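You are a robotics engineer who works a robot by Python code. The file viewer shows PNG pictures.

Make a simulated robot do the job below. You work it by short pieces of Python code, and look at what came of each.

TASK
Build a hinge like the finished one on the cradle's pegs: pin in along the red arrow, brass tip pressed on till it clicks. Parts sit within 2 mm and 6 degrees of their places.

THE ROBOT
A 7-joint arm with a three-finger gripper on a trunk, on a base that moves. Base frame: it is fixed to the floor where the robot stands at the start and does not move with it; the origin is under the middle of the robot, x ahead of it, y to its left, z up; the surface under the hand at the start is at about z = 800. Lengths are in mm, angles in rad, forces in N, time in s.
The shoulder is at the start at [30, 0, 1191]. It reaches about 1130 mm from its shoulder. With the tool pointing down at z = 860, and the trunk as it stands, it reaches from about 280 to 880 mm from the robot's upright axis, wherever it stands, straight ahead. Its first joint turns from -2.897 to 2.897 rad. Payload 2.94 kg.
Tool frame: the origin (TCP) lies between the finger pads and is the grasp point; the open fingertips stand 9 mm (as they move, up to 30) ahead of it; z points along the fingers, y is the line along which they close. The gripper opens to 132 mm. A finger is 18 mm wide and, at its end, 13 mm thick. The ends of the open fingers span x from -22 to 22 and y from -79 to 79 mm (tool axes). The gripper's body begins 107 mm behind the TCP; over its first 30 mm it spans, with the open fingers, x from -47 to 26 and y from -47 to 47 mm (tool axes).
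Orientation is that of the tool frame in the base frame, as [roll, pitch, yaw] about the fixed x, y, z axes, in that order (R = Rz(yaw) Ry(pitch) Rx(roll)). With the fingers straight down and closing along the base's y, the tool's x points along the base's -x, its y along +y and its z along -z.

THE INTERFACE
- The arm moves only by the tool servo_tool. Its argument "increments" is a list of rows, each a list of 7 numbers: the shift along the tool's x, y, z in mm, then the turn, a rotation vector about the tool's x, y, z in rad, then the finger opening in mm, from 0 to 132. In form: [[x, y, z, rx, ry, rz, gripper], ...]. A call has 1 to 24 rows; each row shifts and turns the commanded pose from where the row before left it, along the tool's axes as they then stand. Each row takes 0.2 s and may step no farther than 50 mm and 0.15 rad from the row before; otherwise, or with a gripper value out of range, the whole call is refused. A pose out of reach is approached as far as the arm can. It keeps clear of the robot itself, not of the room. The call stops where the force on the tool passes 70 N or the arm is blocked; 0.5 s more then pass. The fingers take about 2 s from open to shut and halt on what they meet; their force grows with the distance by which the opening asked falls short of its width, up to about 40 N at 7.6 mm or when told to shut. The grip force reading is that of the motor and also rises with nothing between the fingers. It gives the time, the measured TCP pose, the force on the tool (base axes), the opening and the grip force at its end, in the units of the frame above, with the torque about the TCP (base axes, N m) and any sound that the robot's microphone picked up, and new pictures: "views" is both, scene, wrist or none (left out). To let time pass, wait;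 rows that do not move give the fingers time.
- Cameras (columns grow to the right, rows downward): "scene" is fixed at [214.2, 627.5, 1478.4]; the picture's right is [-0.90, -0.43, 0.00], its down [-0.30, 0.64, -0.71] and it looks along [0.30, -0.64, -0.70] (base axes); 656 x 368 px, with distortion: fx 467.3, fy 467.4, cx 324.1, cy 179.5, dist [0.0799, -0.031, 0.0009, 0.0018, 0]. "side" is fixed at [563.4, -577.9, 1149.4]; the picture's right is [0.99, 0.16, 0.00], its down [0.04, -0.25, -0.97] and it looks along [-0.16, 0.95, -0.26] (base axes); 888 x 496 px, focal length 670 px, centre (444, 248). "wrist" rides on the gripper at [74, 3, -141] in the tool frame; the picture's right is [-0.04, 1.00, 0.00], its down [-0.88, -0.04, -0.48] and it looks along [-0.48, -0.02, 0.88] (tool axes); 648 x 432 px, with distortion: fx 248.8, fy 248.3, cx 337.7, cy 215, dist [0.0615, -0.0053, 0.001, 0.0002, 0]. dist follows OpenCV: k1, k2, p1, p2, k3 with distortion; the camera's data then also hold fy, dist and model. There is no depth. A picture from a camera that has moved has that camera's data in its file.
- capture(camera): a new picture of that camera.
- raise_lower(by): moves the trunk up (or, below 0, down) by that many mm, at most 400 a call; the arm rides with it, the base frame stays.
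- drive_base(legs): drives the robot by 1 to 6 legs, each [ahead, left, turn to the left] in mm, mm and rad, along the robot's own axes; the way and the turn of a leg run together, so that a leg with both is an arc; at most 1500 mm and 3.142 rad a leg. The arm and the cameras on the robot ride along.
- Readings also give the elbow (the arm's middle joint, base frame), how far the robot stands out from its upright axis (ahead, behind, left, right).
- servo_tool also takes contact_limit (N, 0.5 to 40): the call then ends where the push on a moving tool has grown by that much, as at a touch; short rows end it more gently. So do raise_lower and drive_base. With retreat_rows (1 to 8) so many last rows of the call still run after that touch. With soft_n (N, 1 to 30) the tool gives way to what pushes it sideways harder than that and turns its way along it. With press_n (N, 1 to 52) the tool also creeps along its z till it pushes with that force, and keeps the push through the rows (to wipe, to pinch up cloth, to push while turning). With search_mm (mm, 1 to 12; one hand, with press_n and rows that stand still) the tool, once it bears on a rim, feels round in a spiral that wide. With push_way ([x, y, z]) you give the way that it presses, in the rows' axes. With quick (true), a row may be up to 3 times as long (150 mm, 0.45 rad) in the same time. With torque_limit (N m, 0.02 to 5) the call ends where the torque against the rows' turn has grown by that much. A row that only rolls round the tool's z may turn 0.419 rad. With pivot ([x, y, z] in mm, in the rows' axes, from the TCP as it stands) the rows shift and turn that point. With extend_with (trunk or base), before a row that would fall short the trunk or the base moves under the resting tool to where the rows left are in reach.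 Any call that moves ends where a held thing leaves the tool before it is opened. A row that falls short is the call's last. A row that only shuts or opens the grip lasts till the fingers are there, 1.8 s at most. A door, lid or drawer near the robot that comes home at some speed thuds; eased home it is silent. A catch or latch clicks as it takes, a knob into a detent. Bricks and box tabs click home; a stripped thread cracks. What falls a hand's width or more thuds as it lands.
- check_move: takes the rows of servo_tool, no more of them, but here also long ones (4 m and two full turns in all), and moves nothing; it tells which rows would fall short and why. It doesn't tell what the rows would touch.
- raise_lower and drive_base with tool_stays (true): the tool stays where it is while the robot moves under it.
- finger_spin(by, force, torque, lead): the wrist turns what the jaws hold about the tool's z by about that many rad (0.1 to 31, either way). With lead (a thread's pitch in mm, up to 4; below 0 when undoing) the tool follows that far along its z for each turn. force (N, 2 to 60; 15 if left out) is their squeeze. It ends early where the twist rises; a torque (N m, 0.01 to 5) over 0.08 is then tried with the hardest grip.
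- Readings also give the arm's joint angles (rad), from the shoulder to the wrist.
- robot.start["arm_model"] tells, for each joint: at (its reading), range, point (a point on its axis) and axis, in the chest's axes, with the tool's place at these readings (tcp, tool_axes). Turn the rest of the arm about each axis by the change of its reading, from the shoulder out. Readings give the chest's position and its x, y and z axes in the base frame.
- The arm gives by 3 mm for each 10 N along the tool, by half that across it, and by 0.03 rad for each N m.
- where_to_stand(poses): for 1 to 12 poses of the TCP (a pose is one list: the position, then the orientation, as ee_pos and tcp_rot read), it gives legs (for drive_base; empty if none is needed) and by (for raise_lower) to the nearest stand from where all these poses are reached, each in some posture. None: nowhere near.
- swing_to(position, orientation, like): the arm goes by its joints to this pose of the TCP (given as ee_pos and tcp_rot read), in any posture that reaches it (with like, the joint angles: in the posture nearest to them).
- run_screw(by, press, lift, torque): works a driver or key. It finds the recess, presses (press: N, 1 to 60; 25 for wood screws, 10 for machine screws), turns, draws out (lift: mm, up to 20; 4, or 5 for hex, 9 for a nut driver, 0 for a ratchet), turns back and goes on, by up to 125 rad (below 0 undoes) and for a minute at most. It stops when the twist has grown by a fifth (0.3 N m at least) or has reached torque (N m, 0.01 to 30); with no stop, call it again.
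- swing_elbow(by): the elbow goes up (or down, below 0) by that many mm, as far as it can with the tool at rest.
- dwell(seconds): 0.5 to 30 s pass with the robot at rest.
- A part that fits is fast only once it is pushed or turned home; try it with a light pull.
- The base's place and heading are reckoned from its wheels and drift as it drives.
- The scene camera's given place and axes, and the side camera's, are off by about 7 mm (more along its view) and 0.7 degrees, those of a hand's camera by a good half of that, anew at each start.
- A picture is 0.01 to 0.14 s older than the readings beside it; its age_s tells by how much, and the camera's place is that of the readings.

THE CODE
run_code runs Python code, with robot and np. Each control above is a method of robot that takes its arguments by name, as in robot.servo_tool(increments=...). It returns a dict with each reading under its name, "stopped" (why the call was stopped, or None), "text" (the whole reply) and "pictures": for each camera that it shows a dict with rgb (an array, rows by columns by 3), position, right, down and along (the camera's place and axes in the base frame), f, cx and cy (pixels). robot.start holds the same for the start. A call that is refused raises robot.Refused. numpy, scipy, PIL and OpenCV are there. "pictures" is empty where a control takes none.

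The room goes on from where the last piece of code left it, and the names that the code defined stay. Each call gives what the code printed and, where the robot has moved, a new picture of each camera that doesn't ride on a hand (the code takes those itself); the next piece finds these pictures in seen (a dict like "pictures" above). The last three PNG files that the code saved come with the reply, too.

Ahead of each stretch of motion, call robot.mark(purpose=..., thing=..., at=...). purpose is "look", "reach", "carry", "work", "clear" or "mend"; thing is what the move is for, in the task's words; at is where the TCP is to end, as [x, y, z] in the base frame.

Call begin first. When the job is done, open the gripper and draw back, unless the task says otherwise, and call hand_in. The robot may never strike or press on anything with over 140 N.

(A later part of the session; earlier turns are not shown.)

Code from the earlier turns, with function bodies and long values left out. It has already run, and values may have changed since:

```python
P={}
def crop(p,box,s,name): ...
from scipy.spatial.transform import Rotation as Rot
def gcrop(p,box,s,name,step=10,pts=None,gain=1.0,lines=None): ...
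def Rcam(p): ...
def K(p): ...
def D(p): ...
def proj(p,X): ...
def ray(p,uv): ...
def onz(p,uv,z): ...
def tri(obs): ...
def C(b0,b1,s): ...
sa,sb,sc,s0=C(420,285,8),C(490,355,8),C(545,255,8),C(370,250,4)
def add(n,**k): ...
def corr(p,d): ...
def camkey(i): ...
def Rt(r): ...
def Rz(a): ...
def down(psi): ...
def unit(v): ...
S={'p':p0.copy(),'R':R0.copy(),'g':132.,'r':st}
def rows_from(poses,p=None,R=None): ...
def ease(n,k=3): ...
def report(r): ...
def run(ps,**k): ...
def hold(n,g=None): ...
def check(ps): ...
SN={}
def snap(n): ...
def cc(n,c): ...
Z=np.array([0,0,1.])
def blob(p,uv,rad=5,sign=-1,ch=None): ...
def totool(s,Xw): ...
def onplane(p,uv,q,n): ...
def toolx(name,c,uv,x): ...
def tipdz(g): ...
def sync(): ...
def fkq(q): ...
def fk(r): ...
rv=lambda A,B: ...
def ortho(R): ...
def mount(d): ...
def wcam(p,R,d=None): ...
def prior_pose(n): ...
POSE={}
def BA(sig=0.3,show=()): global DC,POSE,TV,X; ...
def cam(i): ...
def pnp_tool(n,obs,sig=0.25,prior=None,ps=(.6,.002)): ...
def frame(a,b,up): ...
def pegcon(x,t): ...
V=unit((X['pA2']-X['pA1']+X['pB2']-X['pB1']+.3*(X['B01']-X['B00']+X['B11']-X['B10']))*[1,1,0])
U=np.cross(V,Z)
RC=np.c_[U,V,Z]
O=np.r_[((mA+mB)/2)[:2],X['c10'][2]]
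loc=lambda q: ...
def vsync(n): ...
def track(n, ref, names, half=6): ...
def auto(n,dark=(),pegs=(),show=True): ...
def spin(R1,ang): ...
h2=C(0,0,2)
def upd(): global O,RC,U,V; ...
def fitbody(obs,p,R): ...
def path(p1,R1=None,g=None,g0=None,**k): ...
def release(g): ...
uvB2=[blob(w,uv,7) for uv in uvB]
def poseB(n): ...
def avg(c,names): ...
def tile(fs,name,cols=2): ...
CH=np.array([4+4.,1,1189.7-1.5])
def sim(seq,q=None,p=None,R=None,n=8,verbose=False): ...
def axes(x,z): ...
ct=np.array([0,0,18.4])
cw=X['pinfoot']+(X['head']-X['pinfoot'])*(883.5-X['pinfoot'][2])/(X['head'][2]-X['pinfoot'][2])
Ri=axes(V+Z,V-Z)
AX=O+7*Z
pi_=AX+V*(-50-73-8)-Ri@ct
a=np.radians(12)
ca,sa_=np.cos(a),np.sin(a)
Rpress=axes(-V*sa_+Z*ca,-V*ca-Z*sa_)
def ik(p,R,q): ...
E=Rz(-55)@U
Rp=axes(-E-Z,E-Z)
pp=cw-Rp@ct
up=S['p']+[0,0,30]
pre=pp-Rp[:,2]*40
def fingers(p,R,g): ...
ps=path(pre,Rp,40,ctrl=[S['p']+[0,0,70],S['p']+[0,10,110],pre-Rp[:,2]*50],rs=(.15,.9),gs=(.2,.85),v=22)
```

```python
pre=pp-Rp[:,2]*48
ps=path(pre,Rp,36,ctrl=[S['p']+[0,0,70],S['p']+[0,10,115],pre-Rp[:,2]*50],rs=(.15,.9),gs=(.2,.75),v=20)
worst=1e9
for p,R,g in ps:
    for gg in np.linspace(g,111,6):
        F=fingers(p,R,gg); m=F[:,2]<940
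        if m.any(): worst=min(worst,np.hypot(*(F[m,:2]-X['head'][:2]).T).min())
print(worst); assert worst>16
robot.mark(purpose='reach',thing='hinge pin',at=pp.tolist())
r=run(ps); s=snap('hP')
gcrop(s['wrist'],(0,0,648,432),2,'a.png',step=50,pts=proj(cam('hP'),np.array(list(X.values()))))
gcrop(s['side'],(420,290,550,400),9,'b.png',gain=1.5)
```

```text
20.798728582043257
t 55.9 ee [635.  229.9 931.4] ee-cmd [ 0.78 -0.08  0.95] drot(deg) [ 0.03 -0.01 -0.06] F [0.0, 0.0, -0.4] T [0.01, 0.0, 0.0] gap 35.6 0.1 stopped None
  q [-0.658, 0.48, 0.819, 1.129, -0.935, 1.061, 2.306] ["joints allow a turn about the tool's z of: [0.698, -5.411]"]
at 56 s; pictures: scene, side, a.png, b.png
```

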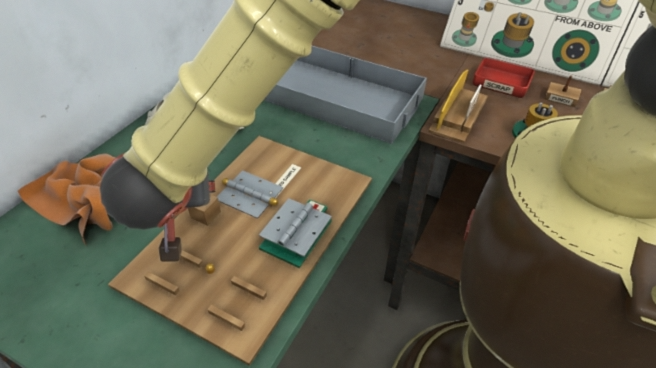

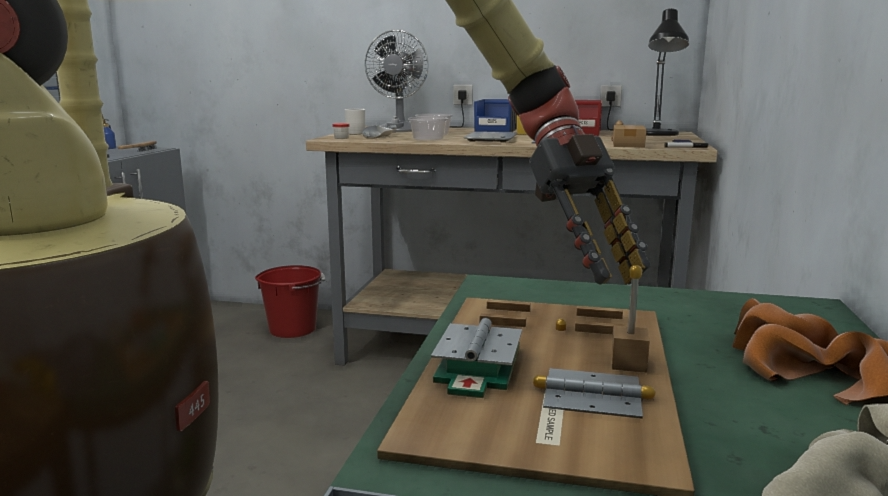

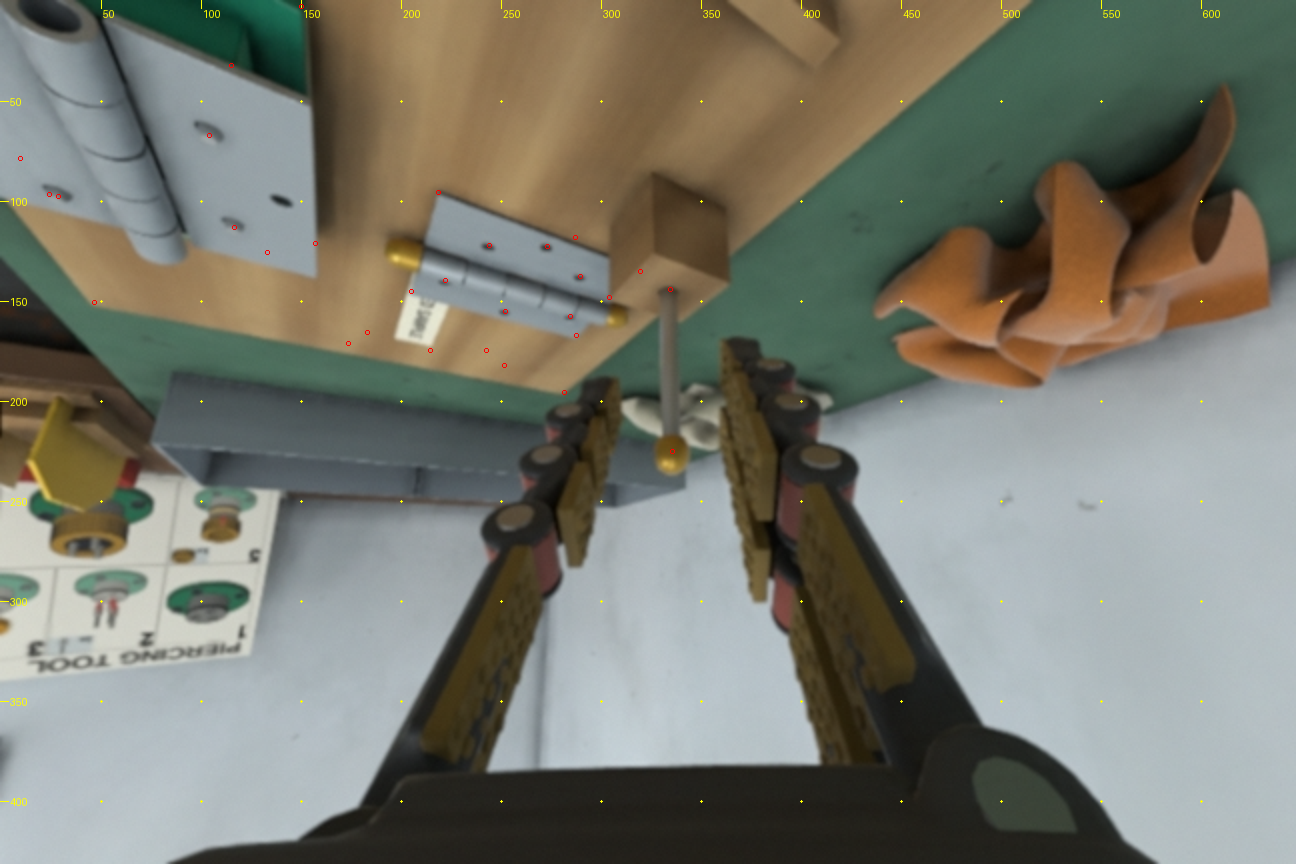

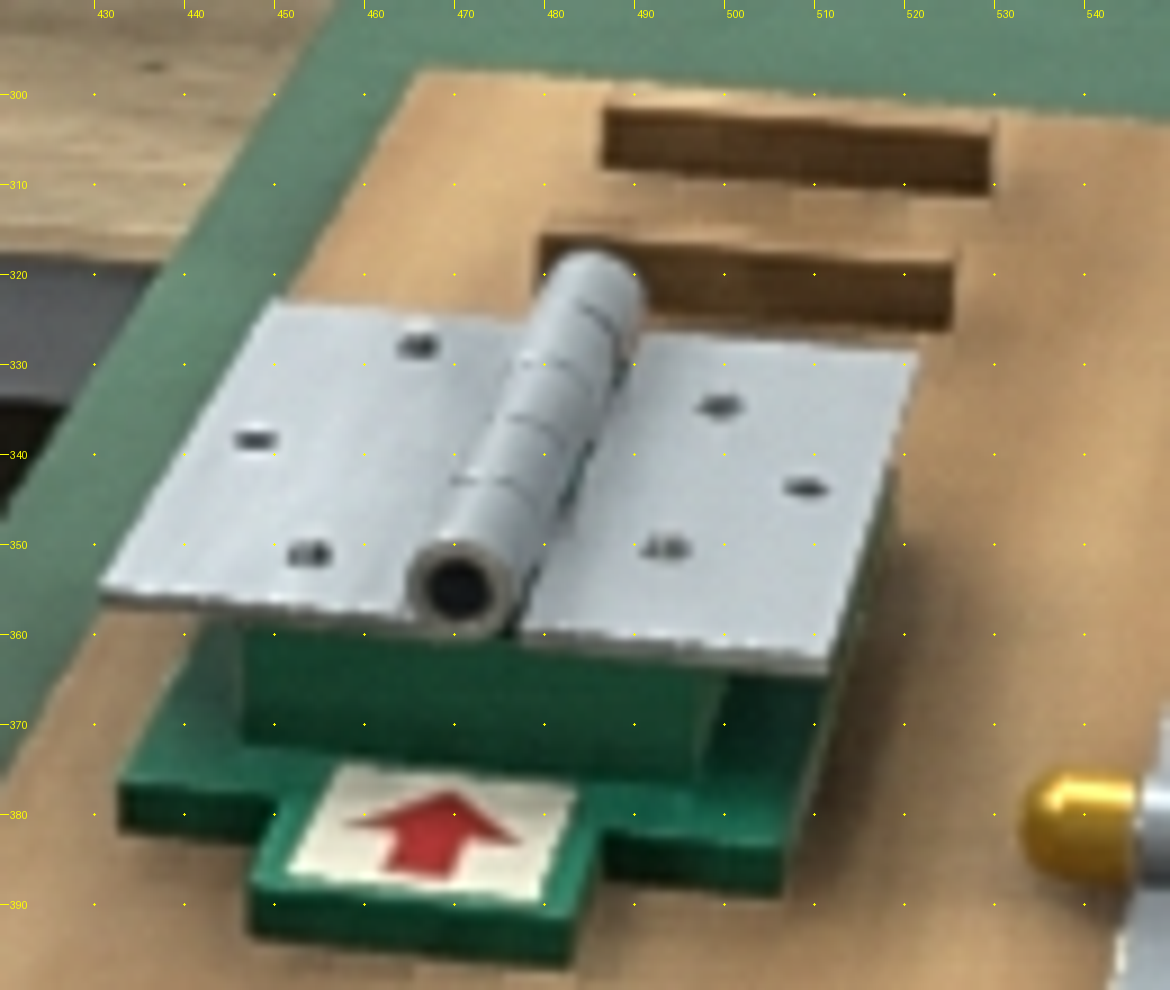

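```python
from scipy.ndimage import map_coordinates, gaussian_filter1d
def edges(p,c,A,B,ts,rad,wid=1.5):
    # mid points between both edges of a round bar from A to B
    img=p['rgb'].astype(float); out=[]
    for t_ in ts:
        Q=A+(B-A)*t_; n3=unit(np.cross(B-A,Q-c['position'])); q=proj(c,Q)[0]; tg=unit(proj(c,Q+unit(B-A))[0]-q); nr=np.array([-tg[1],tg[0]])
        hw=abs((proj(c,Q+rad*n3)[0]-q)@nr); u=np.arange(-hw-5,hw+5,.1)
        pr=np.mean([[map_coordinates(img[...,k],[q[1]+u*nr[1]+o*tg[1],q[0]+u*nr[0]+o*tg[0]],order=1) for k in range(3)] for o in np.linspace(-wid,wid,5)],0)
        g=np.linalg.norm(gaussian_filter1d(pr,6,axis=1,order=1),axis=0)
        e=[u[m][np.argmax(g[m])] for m in(abs(u+hw)<2.2,abs(u-hw)<2.2)]
        out.append((q+nr*np.mean(e),(e[1]-e[0])/hw*rad,np.mean(e)/hw*rad))
    return out
w=s['wrist']
X['bM']=onz(cam('oB3'),blob(SN['oB3']['wrist'],uvB2[1],7),O[2]+3.9); X['aM']=onz(cam('oB3'),blob(SN['oB3']['wrist'],proj(cam('oB3'),X['aM'])[0],8),O[2]+3.9); print(loc(X['aM']),loc(X['bM']))
ob=auto('hP',['f4','f5','f2']); ob+=[('bM',blob(w,h2(281,201),7)),('F01',h2(436,193)),('B10',h2(562,393))]; pnp_tool('hP',ob)
for nm,p,c,ts in[('hP',w,cam('hP'),[.1,.25,.4,.5,.85]),('side',P['side'],cam('side'),[.1,.2,.45,.6,.85]),('oB3',SN['oB3']['wrist'],cam('oB3'),[.08,.15]),('oB',SN['oB']['wrist'],cam('oB'),[.08,.2,.35]),('hA',SN['hA']['wrist'],cam('hA'),[.08,.2,.35])]:
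    print(nm,[(round(d,1),round(o,2)) for _,d,o in edges(p,c,X['pinfoot'],X['head'],ts,4)])
gcrop(w,(280,80,390,245),7,'a.png',pts=proj(cam('hP'),[X['head'],X['pinfoot']]))
gcrop(s['side'],(560,200,670,345),7,'b.png',gain=1.5,pts=proj(cam('side'),[POSE['hP'][0]+POSE['hP'][1]@np.array(q) for q in[(22,17.8,30),(4,17.8,30),(-4,17.8,30),(-22,17.8,30),(9,-17.8,30),(-9,-17.8,30)]]))
```

```text
[-37.05   0.29   3.9 ] [36.59  0.16  3.9 ]
pose hP [634.76 230.35 930.4 ] -cmd [ 0.54  0.37 -0.06] [ 0.05 -0.   -0.02] -read [-0.24  0.45 -1.  ] res [ 0.  -0.2  0.   0.   0.   0. ]
pose hP [634.76 230.35 930.4 ] -cmd [ 0.54  0.37 -0.06] [ 0.05 -0.   -0.02] -read [-0.24  0.45 -1.  ] res [ 0.  -0.2  0.   0.   0.   0. ]
pose hP [634.57 230.84 930.82] -cmd [0.35 0.86 0.37] [ 0.05 -0.03  0.06] -read [-0.43  0.94 -0.58] res [-0.1 -0.3 -0.  -0.1 -0.1 -0.2 -0.3 -0.1  0.8  0.7  0.5  0.1]
hP [(np.float64(8.0), np.float64(-0.19)), (np.float64(6.4), np.float64(1.13)), (np.float64(6.5), np.float64(1.19)), (np.float64(6.6), np.float64(1.19)), (np.float64(7.4), np.float64(-0.2))]
side [(np.float64(7.2), np.float64(-0.08)), (np.float64(6.4), np.float64(0.65)), (np.float64(6.6), np.float64(0.9)), (np.float64(6.6), np.float64(0.21)), (np.float64(6.6), np.float64(0.85))]
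oB3 [(np.float64(6.3), np.float64(-1.02)), (np.float64(7.9), np.float64(0.37))]
oB [(np.float64(5.7), np.float64(-0.87)), (np.float64(7.8), np.float64(-0.11)), (np.float64(7.4), np.float64(-0.64))]
hA [(np.float64(6.8), np.float64(0.42)), (np.float64(7.5), np.float64(-0.07)), (np.float64(7.6), np.float64(-0.1))]
at 56 s; pictures: a.png, b.png
```

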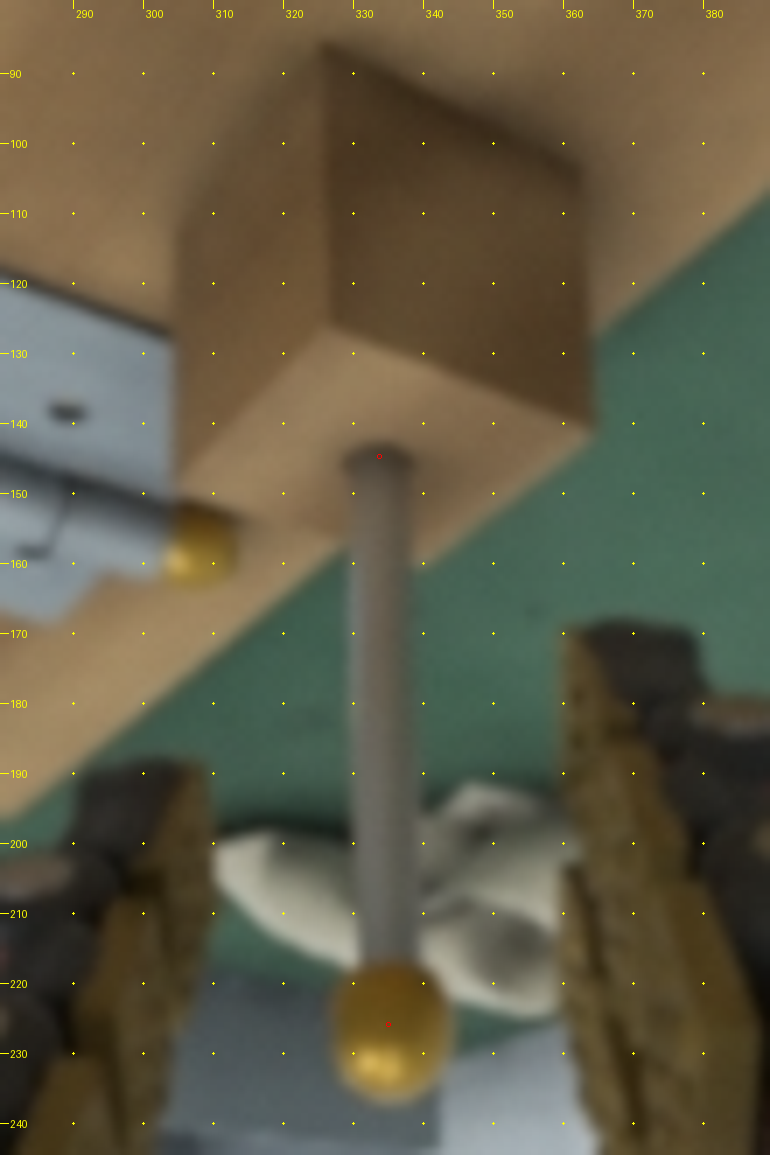

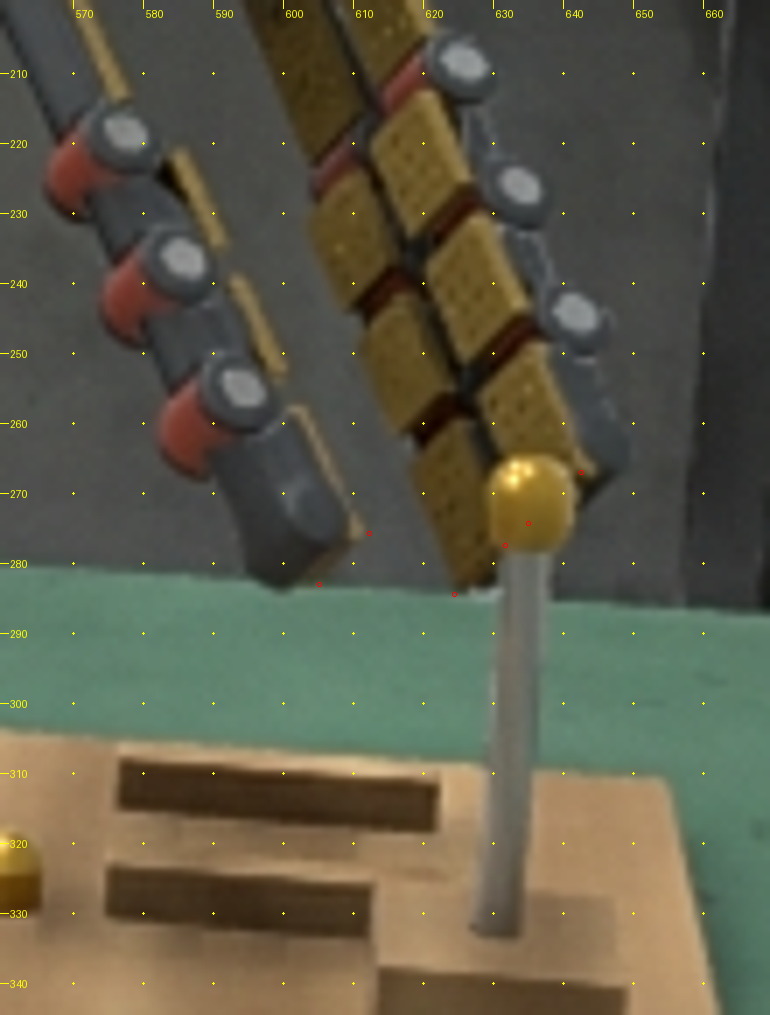

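```python
vsync('hP')
ps=path(pp,Rp,24,v=12,k=2)
r=run(ps+[(pp,Rp,18),(pp,Rp,0)]); s=snap('cP'); w=s['wrist']
ob=auto('cP',['f4','f5','f2']); ob+=[('bM',blob(w,proj(cam('cP'),X['bM'])[0],8))]; pnp_tool('cP',ob)
gcrop(w,(0,0,648,432),2,'a.png',step=50,pts=proj(cam('cP'),np.array(list(X.values()))))
gcrop(s['side'],(580,230,690,375),7,'b.png',gain=1.5,pts=proj(cam('side'),[X['head'],X['pinfoot']]))
```

```text
t 58.4 ee [651.3 199.3 896.2] ee-cmd [-0.71 -1.77 -0.31] drot(deg) [-0.16 -0.13 -0.17] F [-0.1, 0.6, -0.4] T [0.01, 0.02, 0.04] gap 8.1 32.9 stopped None
  q [-0.606, 0.527, 0.841, 1.103, -0.99, 1.011, 2.332] ['mean force: [-0.02, 0.1, -0.13]', "joints allow a turn about the tool's z of: [0.698, -5.411]"]
pose cP [651.48 199.94 895.15] -cmd [-0.52 -1.14 -1.36] [-0.19 -0.17 -0.19] -read [ 0.18  0.64 -1.05] res [-0.  -0.2 -0.  -0.   0.1  0.1]
pose cP [651.48 199.94 895.15] -cmd [-0.52 -1.14 -1.36] [-0.19 -0.17 -0.19] -read [ 0.18  0.64 -1.05] res [-0.  -0.2 -0.  -0.   0.1  0.1]
pose cP [651.36 200.77 895.75] -cmd [-0.65 -0.3  -0.76] [-0.15 -0.12 -0.17] -read [ 0.06  1.47 -0.45] res [-0.  -0.2  0.1 -0.   0.2  0.  -0.1  0.1]
at 58 s; pictures: scene, side, a.png, b.png
```

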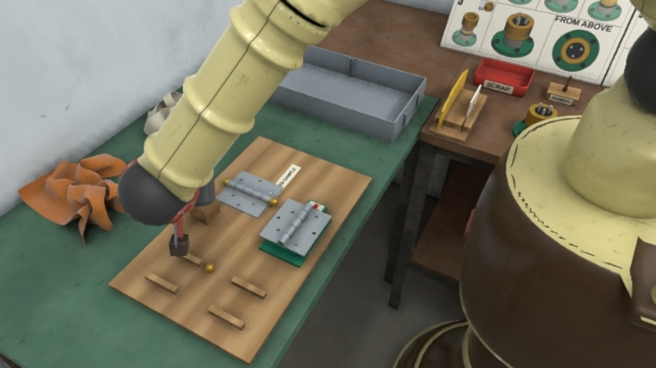

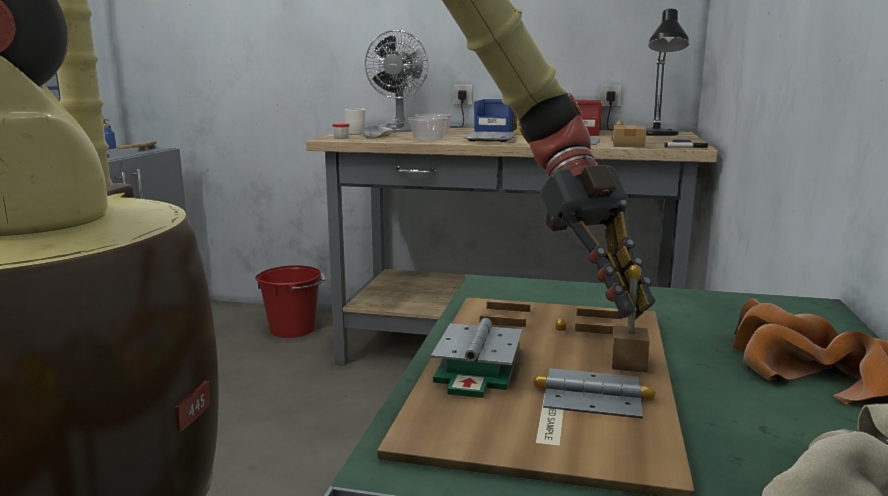

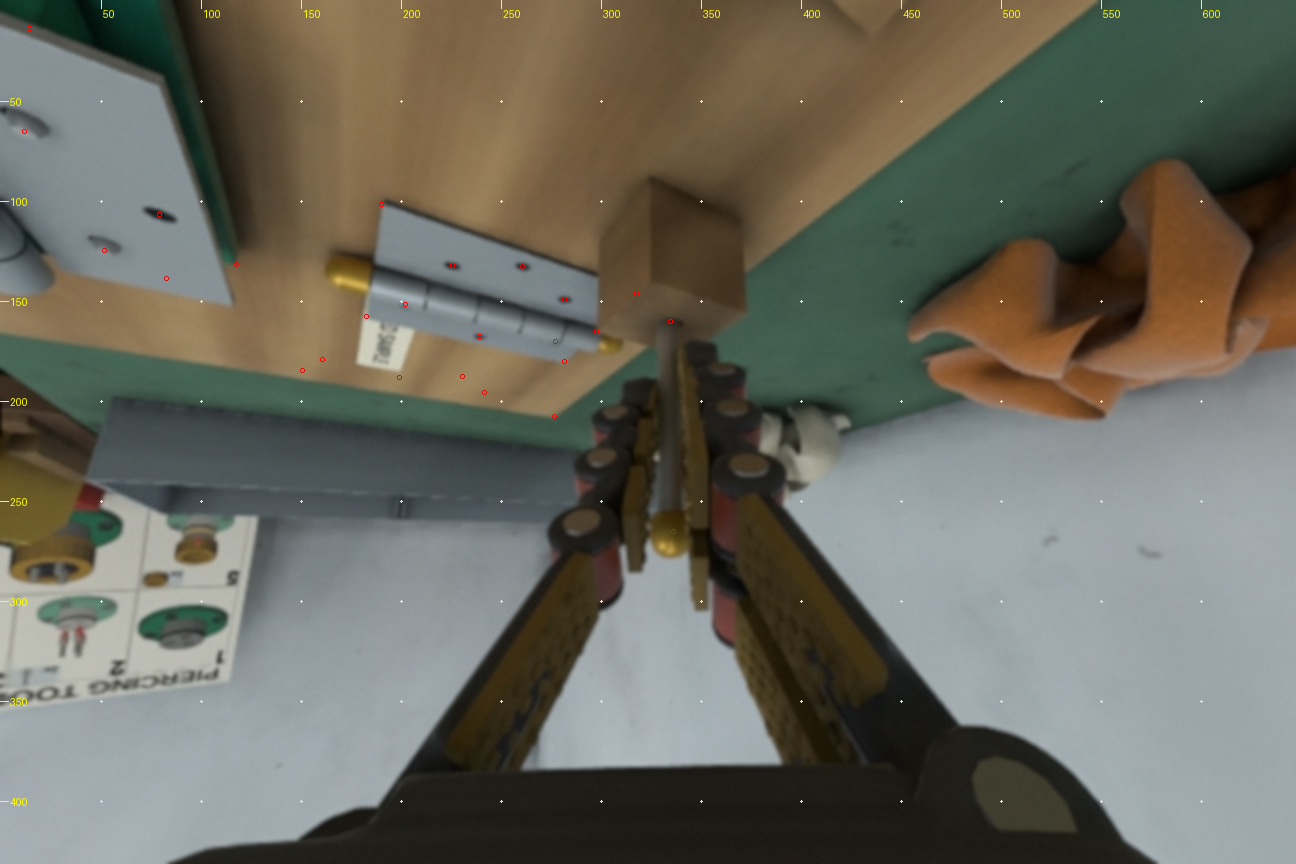

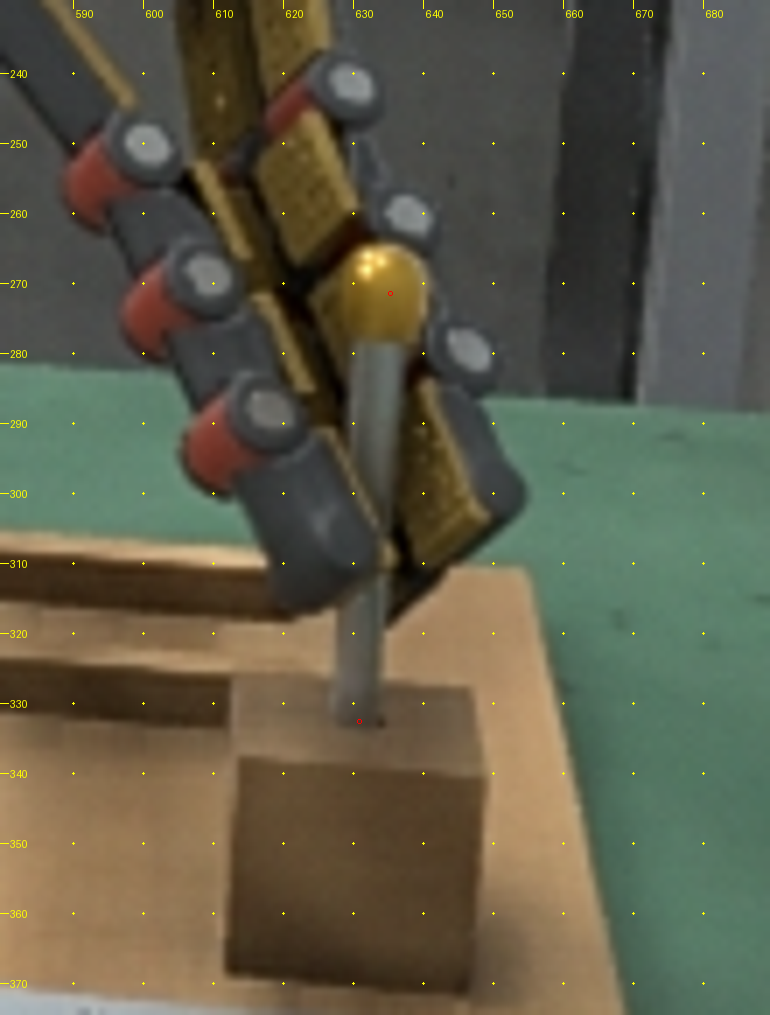

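```python
vsync('cP')
robot.mark(purpose='carry',thing='hinge pin',at=pi_.tolist())
r=run(path(S['p']+55*Z,g=0,v=12)); s=snap('uP'); w=s['wrist']
ob=auto('uP',['f4','f5','f2']); ob+=[('bM',blob(w,proj(cam('uP'),X['bM'])[0],8))]; pnp_tool('uP',ob)
gcrop(w,(0,0,648,432),2,'a.png',step=50,pts=proj(cam('uP'),np.array(list(X.values()))))
gcrop(s['side'],(585,190,675,345),8,'b.png',gain=1.5)
gcrop(w,(300,105,370,290),7,'c.png',gain=1.5)
```

```text
t 60.1 ee [650.3 199.3 951.4] ee-cmd [-1.06 -1.47  0.65] drot(deg) [ 0.13  0.08 -0.07] F [0.2, -0.1, 0.1] T [0.02, 0.0, 0.01] gap 8.1 40.2 stopped None
  q [-0.606, 0.442, 0.815, 1.147, -0.955, 1.051, 2.264] ["joints allow a turn about the tool's z of: [0.873, -5.236]"]
pose uP [652.26 200.69 950.45] -cmd [ 0.9  -0.08 -0.3 ] [ 0.08  0.01 -0.01] -read [ 1.96  1.39 -0.95] res [ 0.1 -0.1  0.  -0.   0.   0.1]
pose uP [652.26 200.69 950.45] -cmd [ 0.9  -0.08 -0.3 ] [ 0.08  0.01 -0.01] -read [ 1.96  1.39 -0.95] res [ 0.1 -0.1  0.  -0.   0.   0.1]
pose uP [652.09 201.31 951.08] -cmd [0.73 0.54 0.33] [0.1  0.02 0.  ] -read [ 1.79  2.01 -0.32] res [ 0.1 -0.   0.2  0.   0.1  0.1 -0.2  0. ]
at 60 s; pictures: scene, side, a.png, b.png, c.png
```

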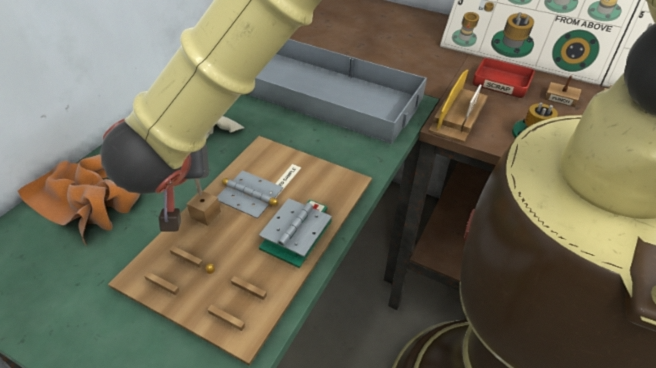

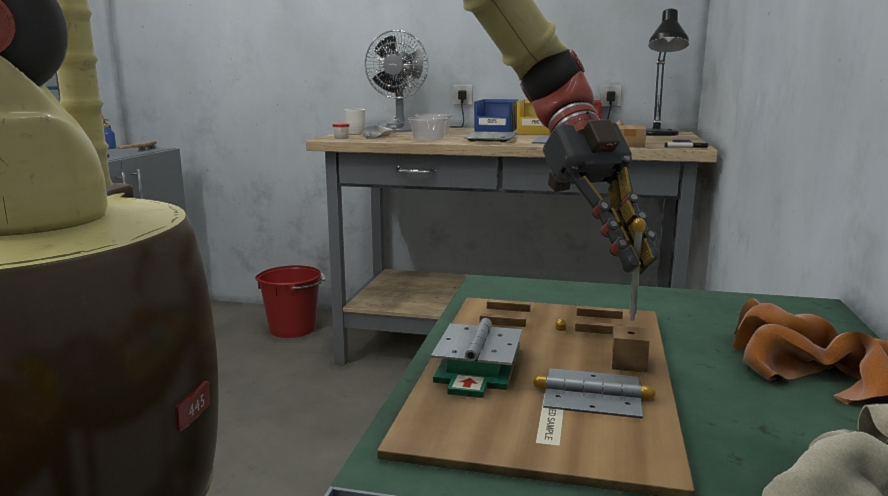

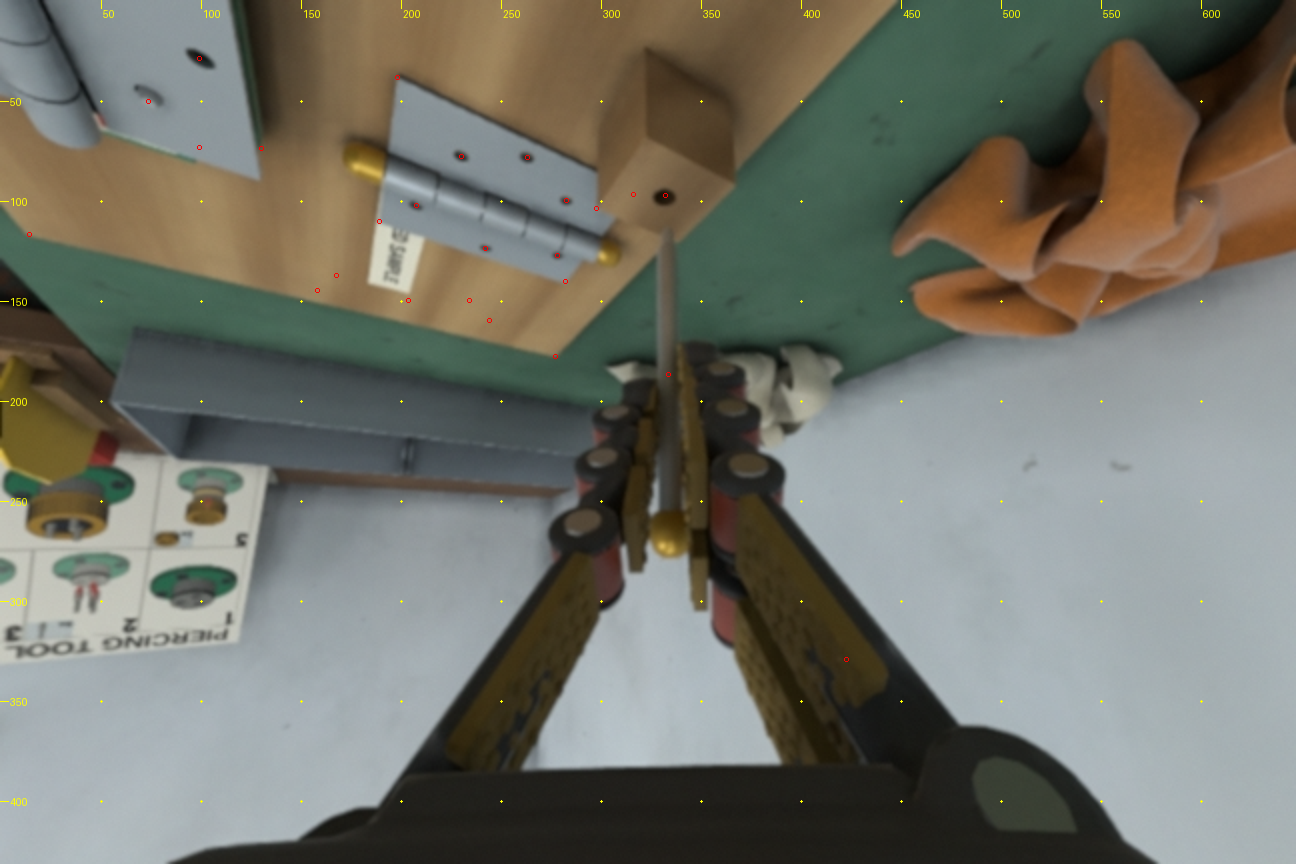

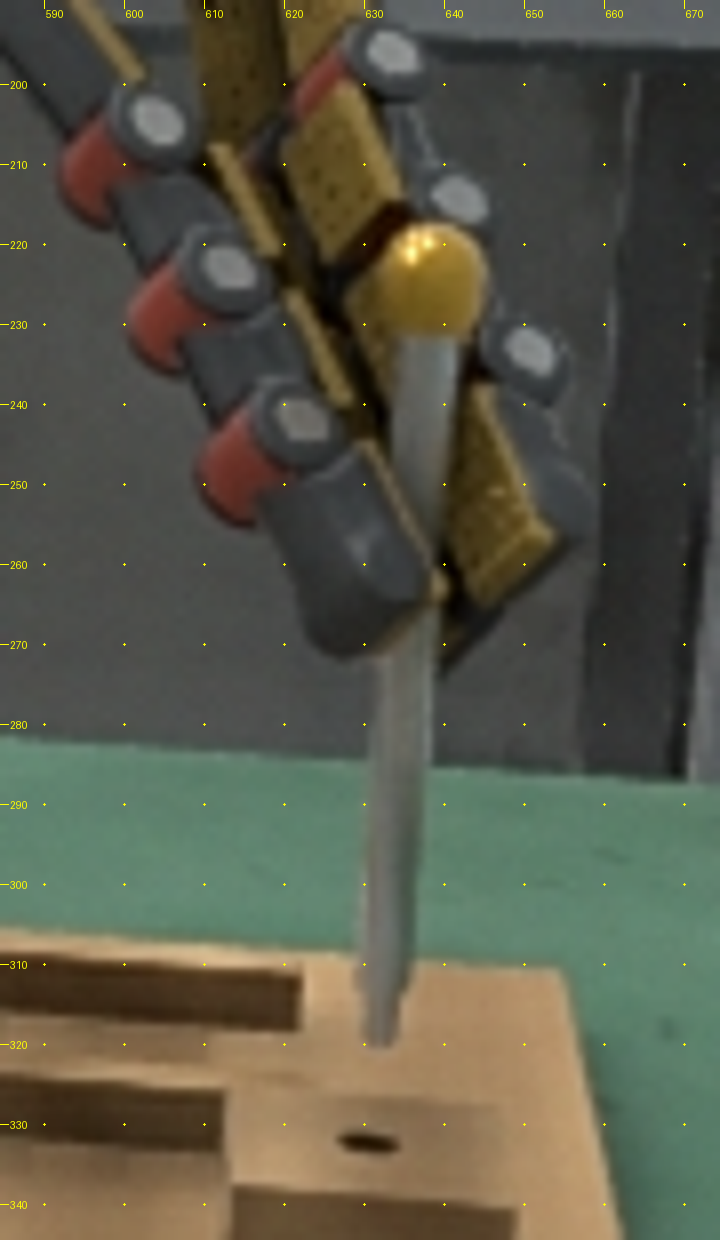

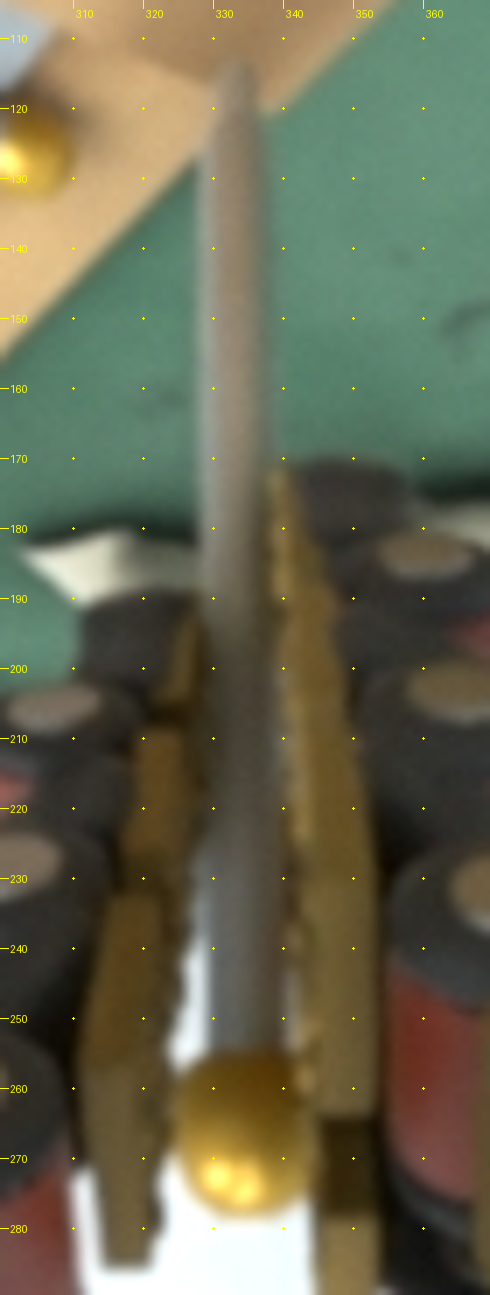

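```python
k=C(585,190,8); h=C(300,105,7)
Hd,e1=tri([(cam('side'),k(431,281)),(cam('uP'),h(243,1133))]); En,e2=tri([(cam('side'),k(381,1043)),(cam('uP'),h(233,74))])
hole,e3=tri([(cam('side'),k(368,1142)),(cam('uP'),blob(w,h2(664,197),8))])
print(Hd,e1,En,e2,np.linalg.norm(Hd-En),hole,e3)
print([(round(d,1),round(o,2)) for _,d,o in edges(w,cam('uP'),En,Hd,[.15,.2,.25,.3,.35],4)])
gcrop(s['scene'],(180,170,220,210),15,'t1.png',step=5,pts=proj(cam('scene'),[En,hole,En+.2*(Hd-En)]))
gcrop(s['side'],(618,298,648,328),20,'t2.png',step=5,gain=1.5,pts=proj(cam('side'),[En]))
gcrop(w,(318,105,348,135),20,'t3.png',step=5,gain=1.5,pts=proj(cam('uP'),[En]))
tile(['t1.png','t2.png','t3.png'],'a.png',3)
```

```text
[658.16 189.31 980.76] [ 0.12 -0.24 -0.07 -0.14] [659.24 189.99 865.24] [-0.04  0.02  0.02  0.02] 115.53240584538001 [658.59 189.72 849.77] [ 0.11 -0.05 -0.06 -0.04]
[(np.float64(6.4), np.float64(0.89)), (np.float64(6.3), np.float64(0.81)), (np.float64(6.4), np.float64(0.85)), (np.float64(6.4), np.float64(0.81)), (np.float64(6.5), np.float64(0.84))]
at 60 s; pictures: a.png
```

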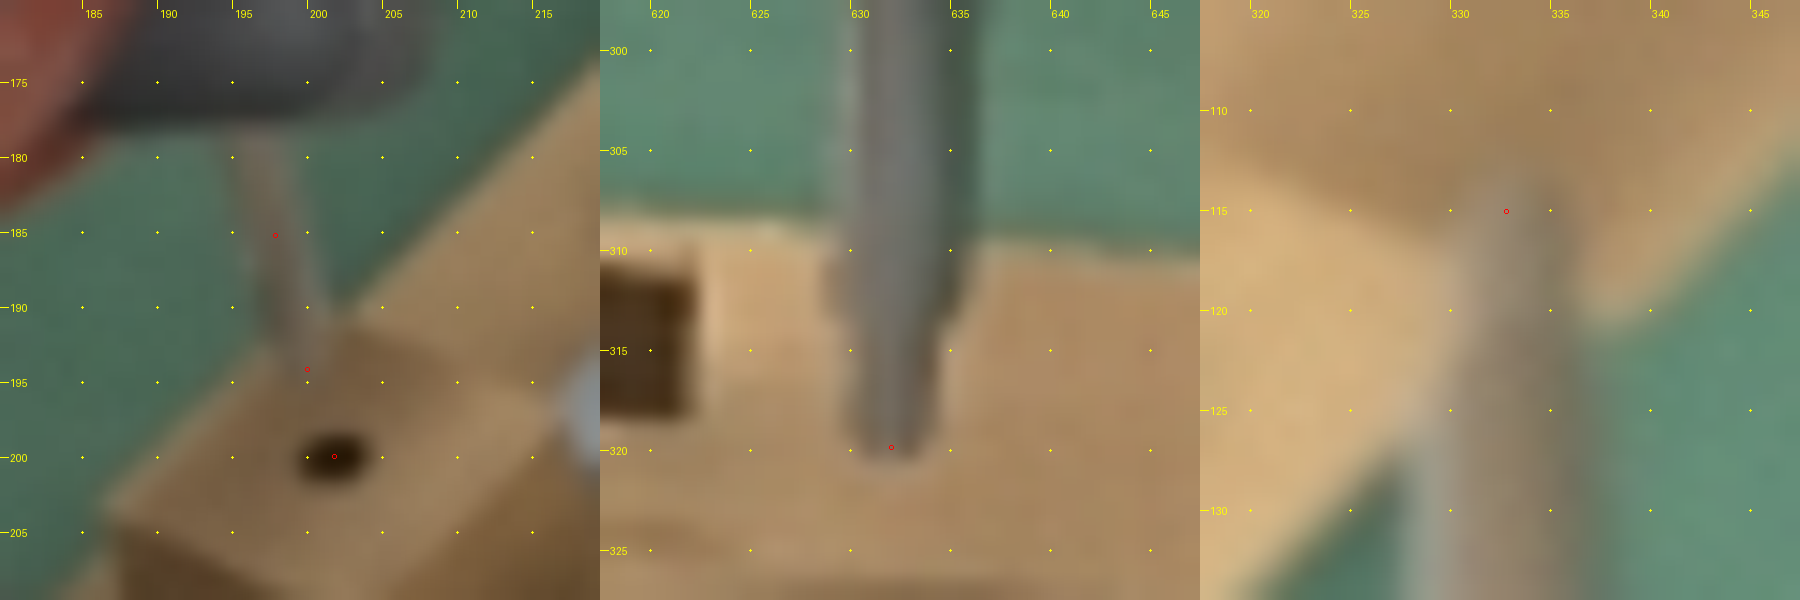

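```python
Ht=(Hd-POSE['uP'][0])@POSE['uP'][1]; Et=(En-POSE['uP'][0])@POSE['uP'][1]; dt=unit(Et-Ht); print(Ht,Et,dt,'crossing',Ht-dt*Ht[0]/dt[0])
uvH,uvE=h(243,1133),h(233,74)
bore=blob(s['side'],C(420,290,9)(461,587),4.2); print(bore,loc(onplane(cam('side'),bore,O-49.7*V,V)),loc(onplane(cam('side'),C(420,290,9)(461,587),O-49.7*V,V)))
print('tab',loc(onz(cam('side'),sa(220,840),O[2]-18.2)),loc(onz(cam('side'),sa(513,857),O[2]-18.2)))
AX=O+7.1*Z-0.2*U
Ri=RC@frame(Ht,Et,np.array([1,0,-1.])).T
pre=AX+V*(-49.7-6)-Ri@Et; print(pre,rv(Ri,axes(V+Z,V-Z)))
vsync('uP')
ps=path(pre,Ri,0,ctrl=[S['p']+[-30,-30,15],pre+[10,-25,55]],rs=(0.03,.9),v=24)
for p,R,g in ps: print(loc(p+R@Et),loc(p+R@Ht),fingers(p,R,8)[:,2].min().round(1))
check(ps)
```

```text
[-30.49  -1.04 -11.46] [51.35  0.1  70.08] [0.71 0.01 0.71] crossing [ 0.   -0.62 18.92]
(np.float64(470.3671187991146), np.float64(354.58832242578575)) [ -0.65 -49.7    7.86] [ -0.24 -49.7    7.74]
tab [-18.98 -87.52 -18.2 ] [ 20.41 -83.72 -18.2 ]
[473.35  19.14 855.55] [-0.1   0.01  0.57]
[171.65  34.9   31.78] [170.62  34.15 147.31] 917.0
[160.92  30.18  31.96] [162.43  21.1  147.12] 917.8
[144.9   24.37  30.76] [150.34   0.96 143.76] 916.9
[129.52  18.63  29.52] [138.2  -18.87 138.45] 915.1
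[114.72  12.84  28.74] [125.92 -38.25 131.76] 912.9
[100.53   6.84  28.56] [113.47 -57.06 123.94] 909.7
[86.93  0.48 29.01] [100.8  -75.24 115.16] 905.2
[73.95 -6.37 29.98] [ 87.92 -92.69 105.49] 899.5
[ 61.56 -13.82  31.32] [  74.81 -109.32   94.97] 892.6
[ 49.78 -21.92  32.8 ] [  61.49 -125.03   83.59] 884.3
[ 38.57 -30.65  34.08] [  47.95 -139.64   71.24] 874.7
[ 27.93 -39.83  34.67] [  34.24 -152.87   57.7 ] 864.4
[ 17.91 -48.87  33.77] [  20.46 -164.05   42.41] 852.8
[  7.81 -56.47  25.63] [   7.81 -172.     25.63] 838.4
[  1.63 -57.6   13.46] [   1.63 -173.14   13.46] 826.2
[ -0.2 -55.7   7.1] [  -0.2  -171.23    7.1 ] 819.9
every row is in reach
at 60 s; pictures: scene, side
```

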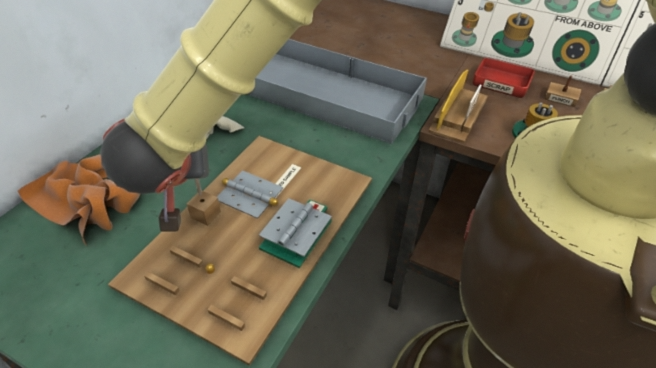

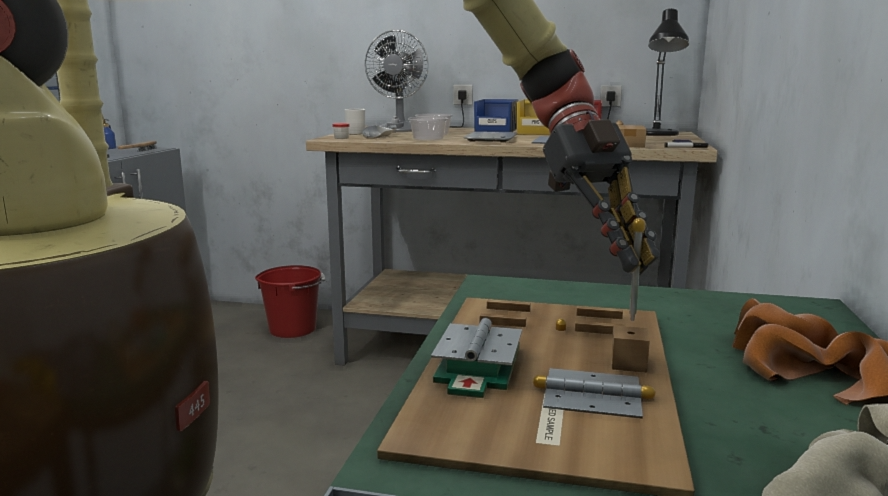

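```python
AX=O+7.4*Z-0.25*U
pre=AX+V*(-49.7-6)-Ri@Et
ps=path(pre,Ri,0,ctrl=[S['p']+[-30,-30,15],pre+[10,-28,55]],rs=(0.03,.9),v=22)
r=run(ps); s=snap('i0'); w=s['wrist']
gcrop(w,(0,0,648,432),2,'a.png',step=50,pts=proj(cam('i0'),np.array(list(X.values()))))
gcrop(w,(295,80,375,160),12,'b.png',step=5,gain=1.3,pts=[uvE])
gcrop(s['scene'],(280,175,350,235),14,'c.png',step=5)
```

```text
t 64.3 ee [472.5  17.2 856.3] ee-cmd [-0.81 -1.94  0.45] drot(deg) [0.09 0.26 0.12] F [-0.1, 0.5, -0.6] T [0.0, -0.02, 0.0] gap 7.5 39.9 stopped None
  q [0.38, 0.25, 1.072, 1.466, 0.963, 0.949, 0.414] ["joints allow a turn about the tool's z of: [2.793, -3.491]"]
at 64 s; pictures: scene, side, a.png, b.png, c.png
```

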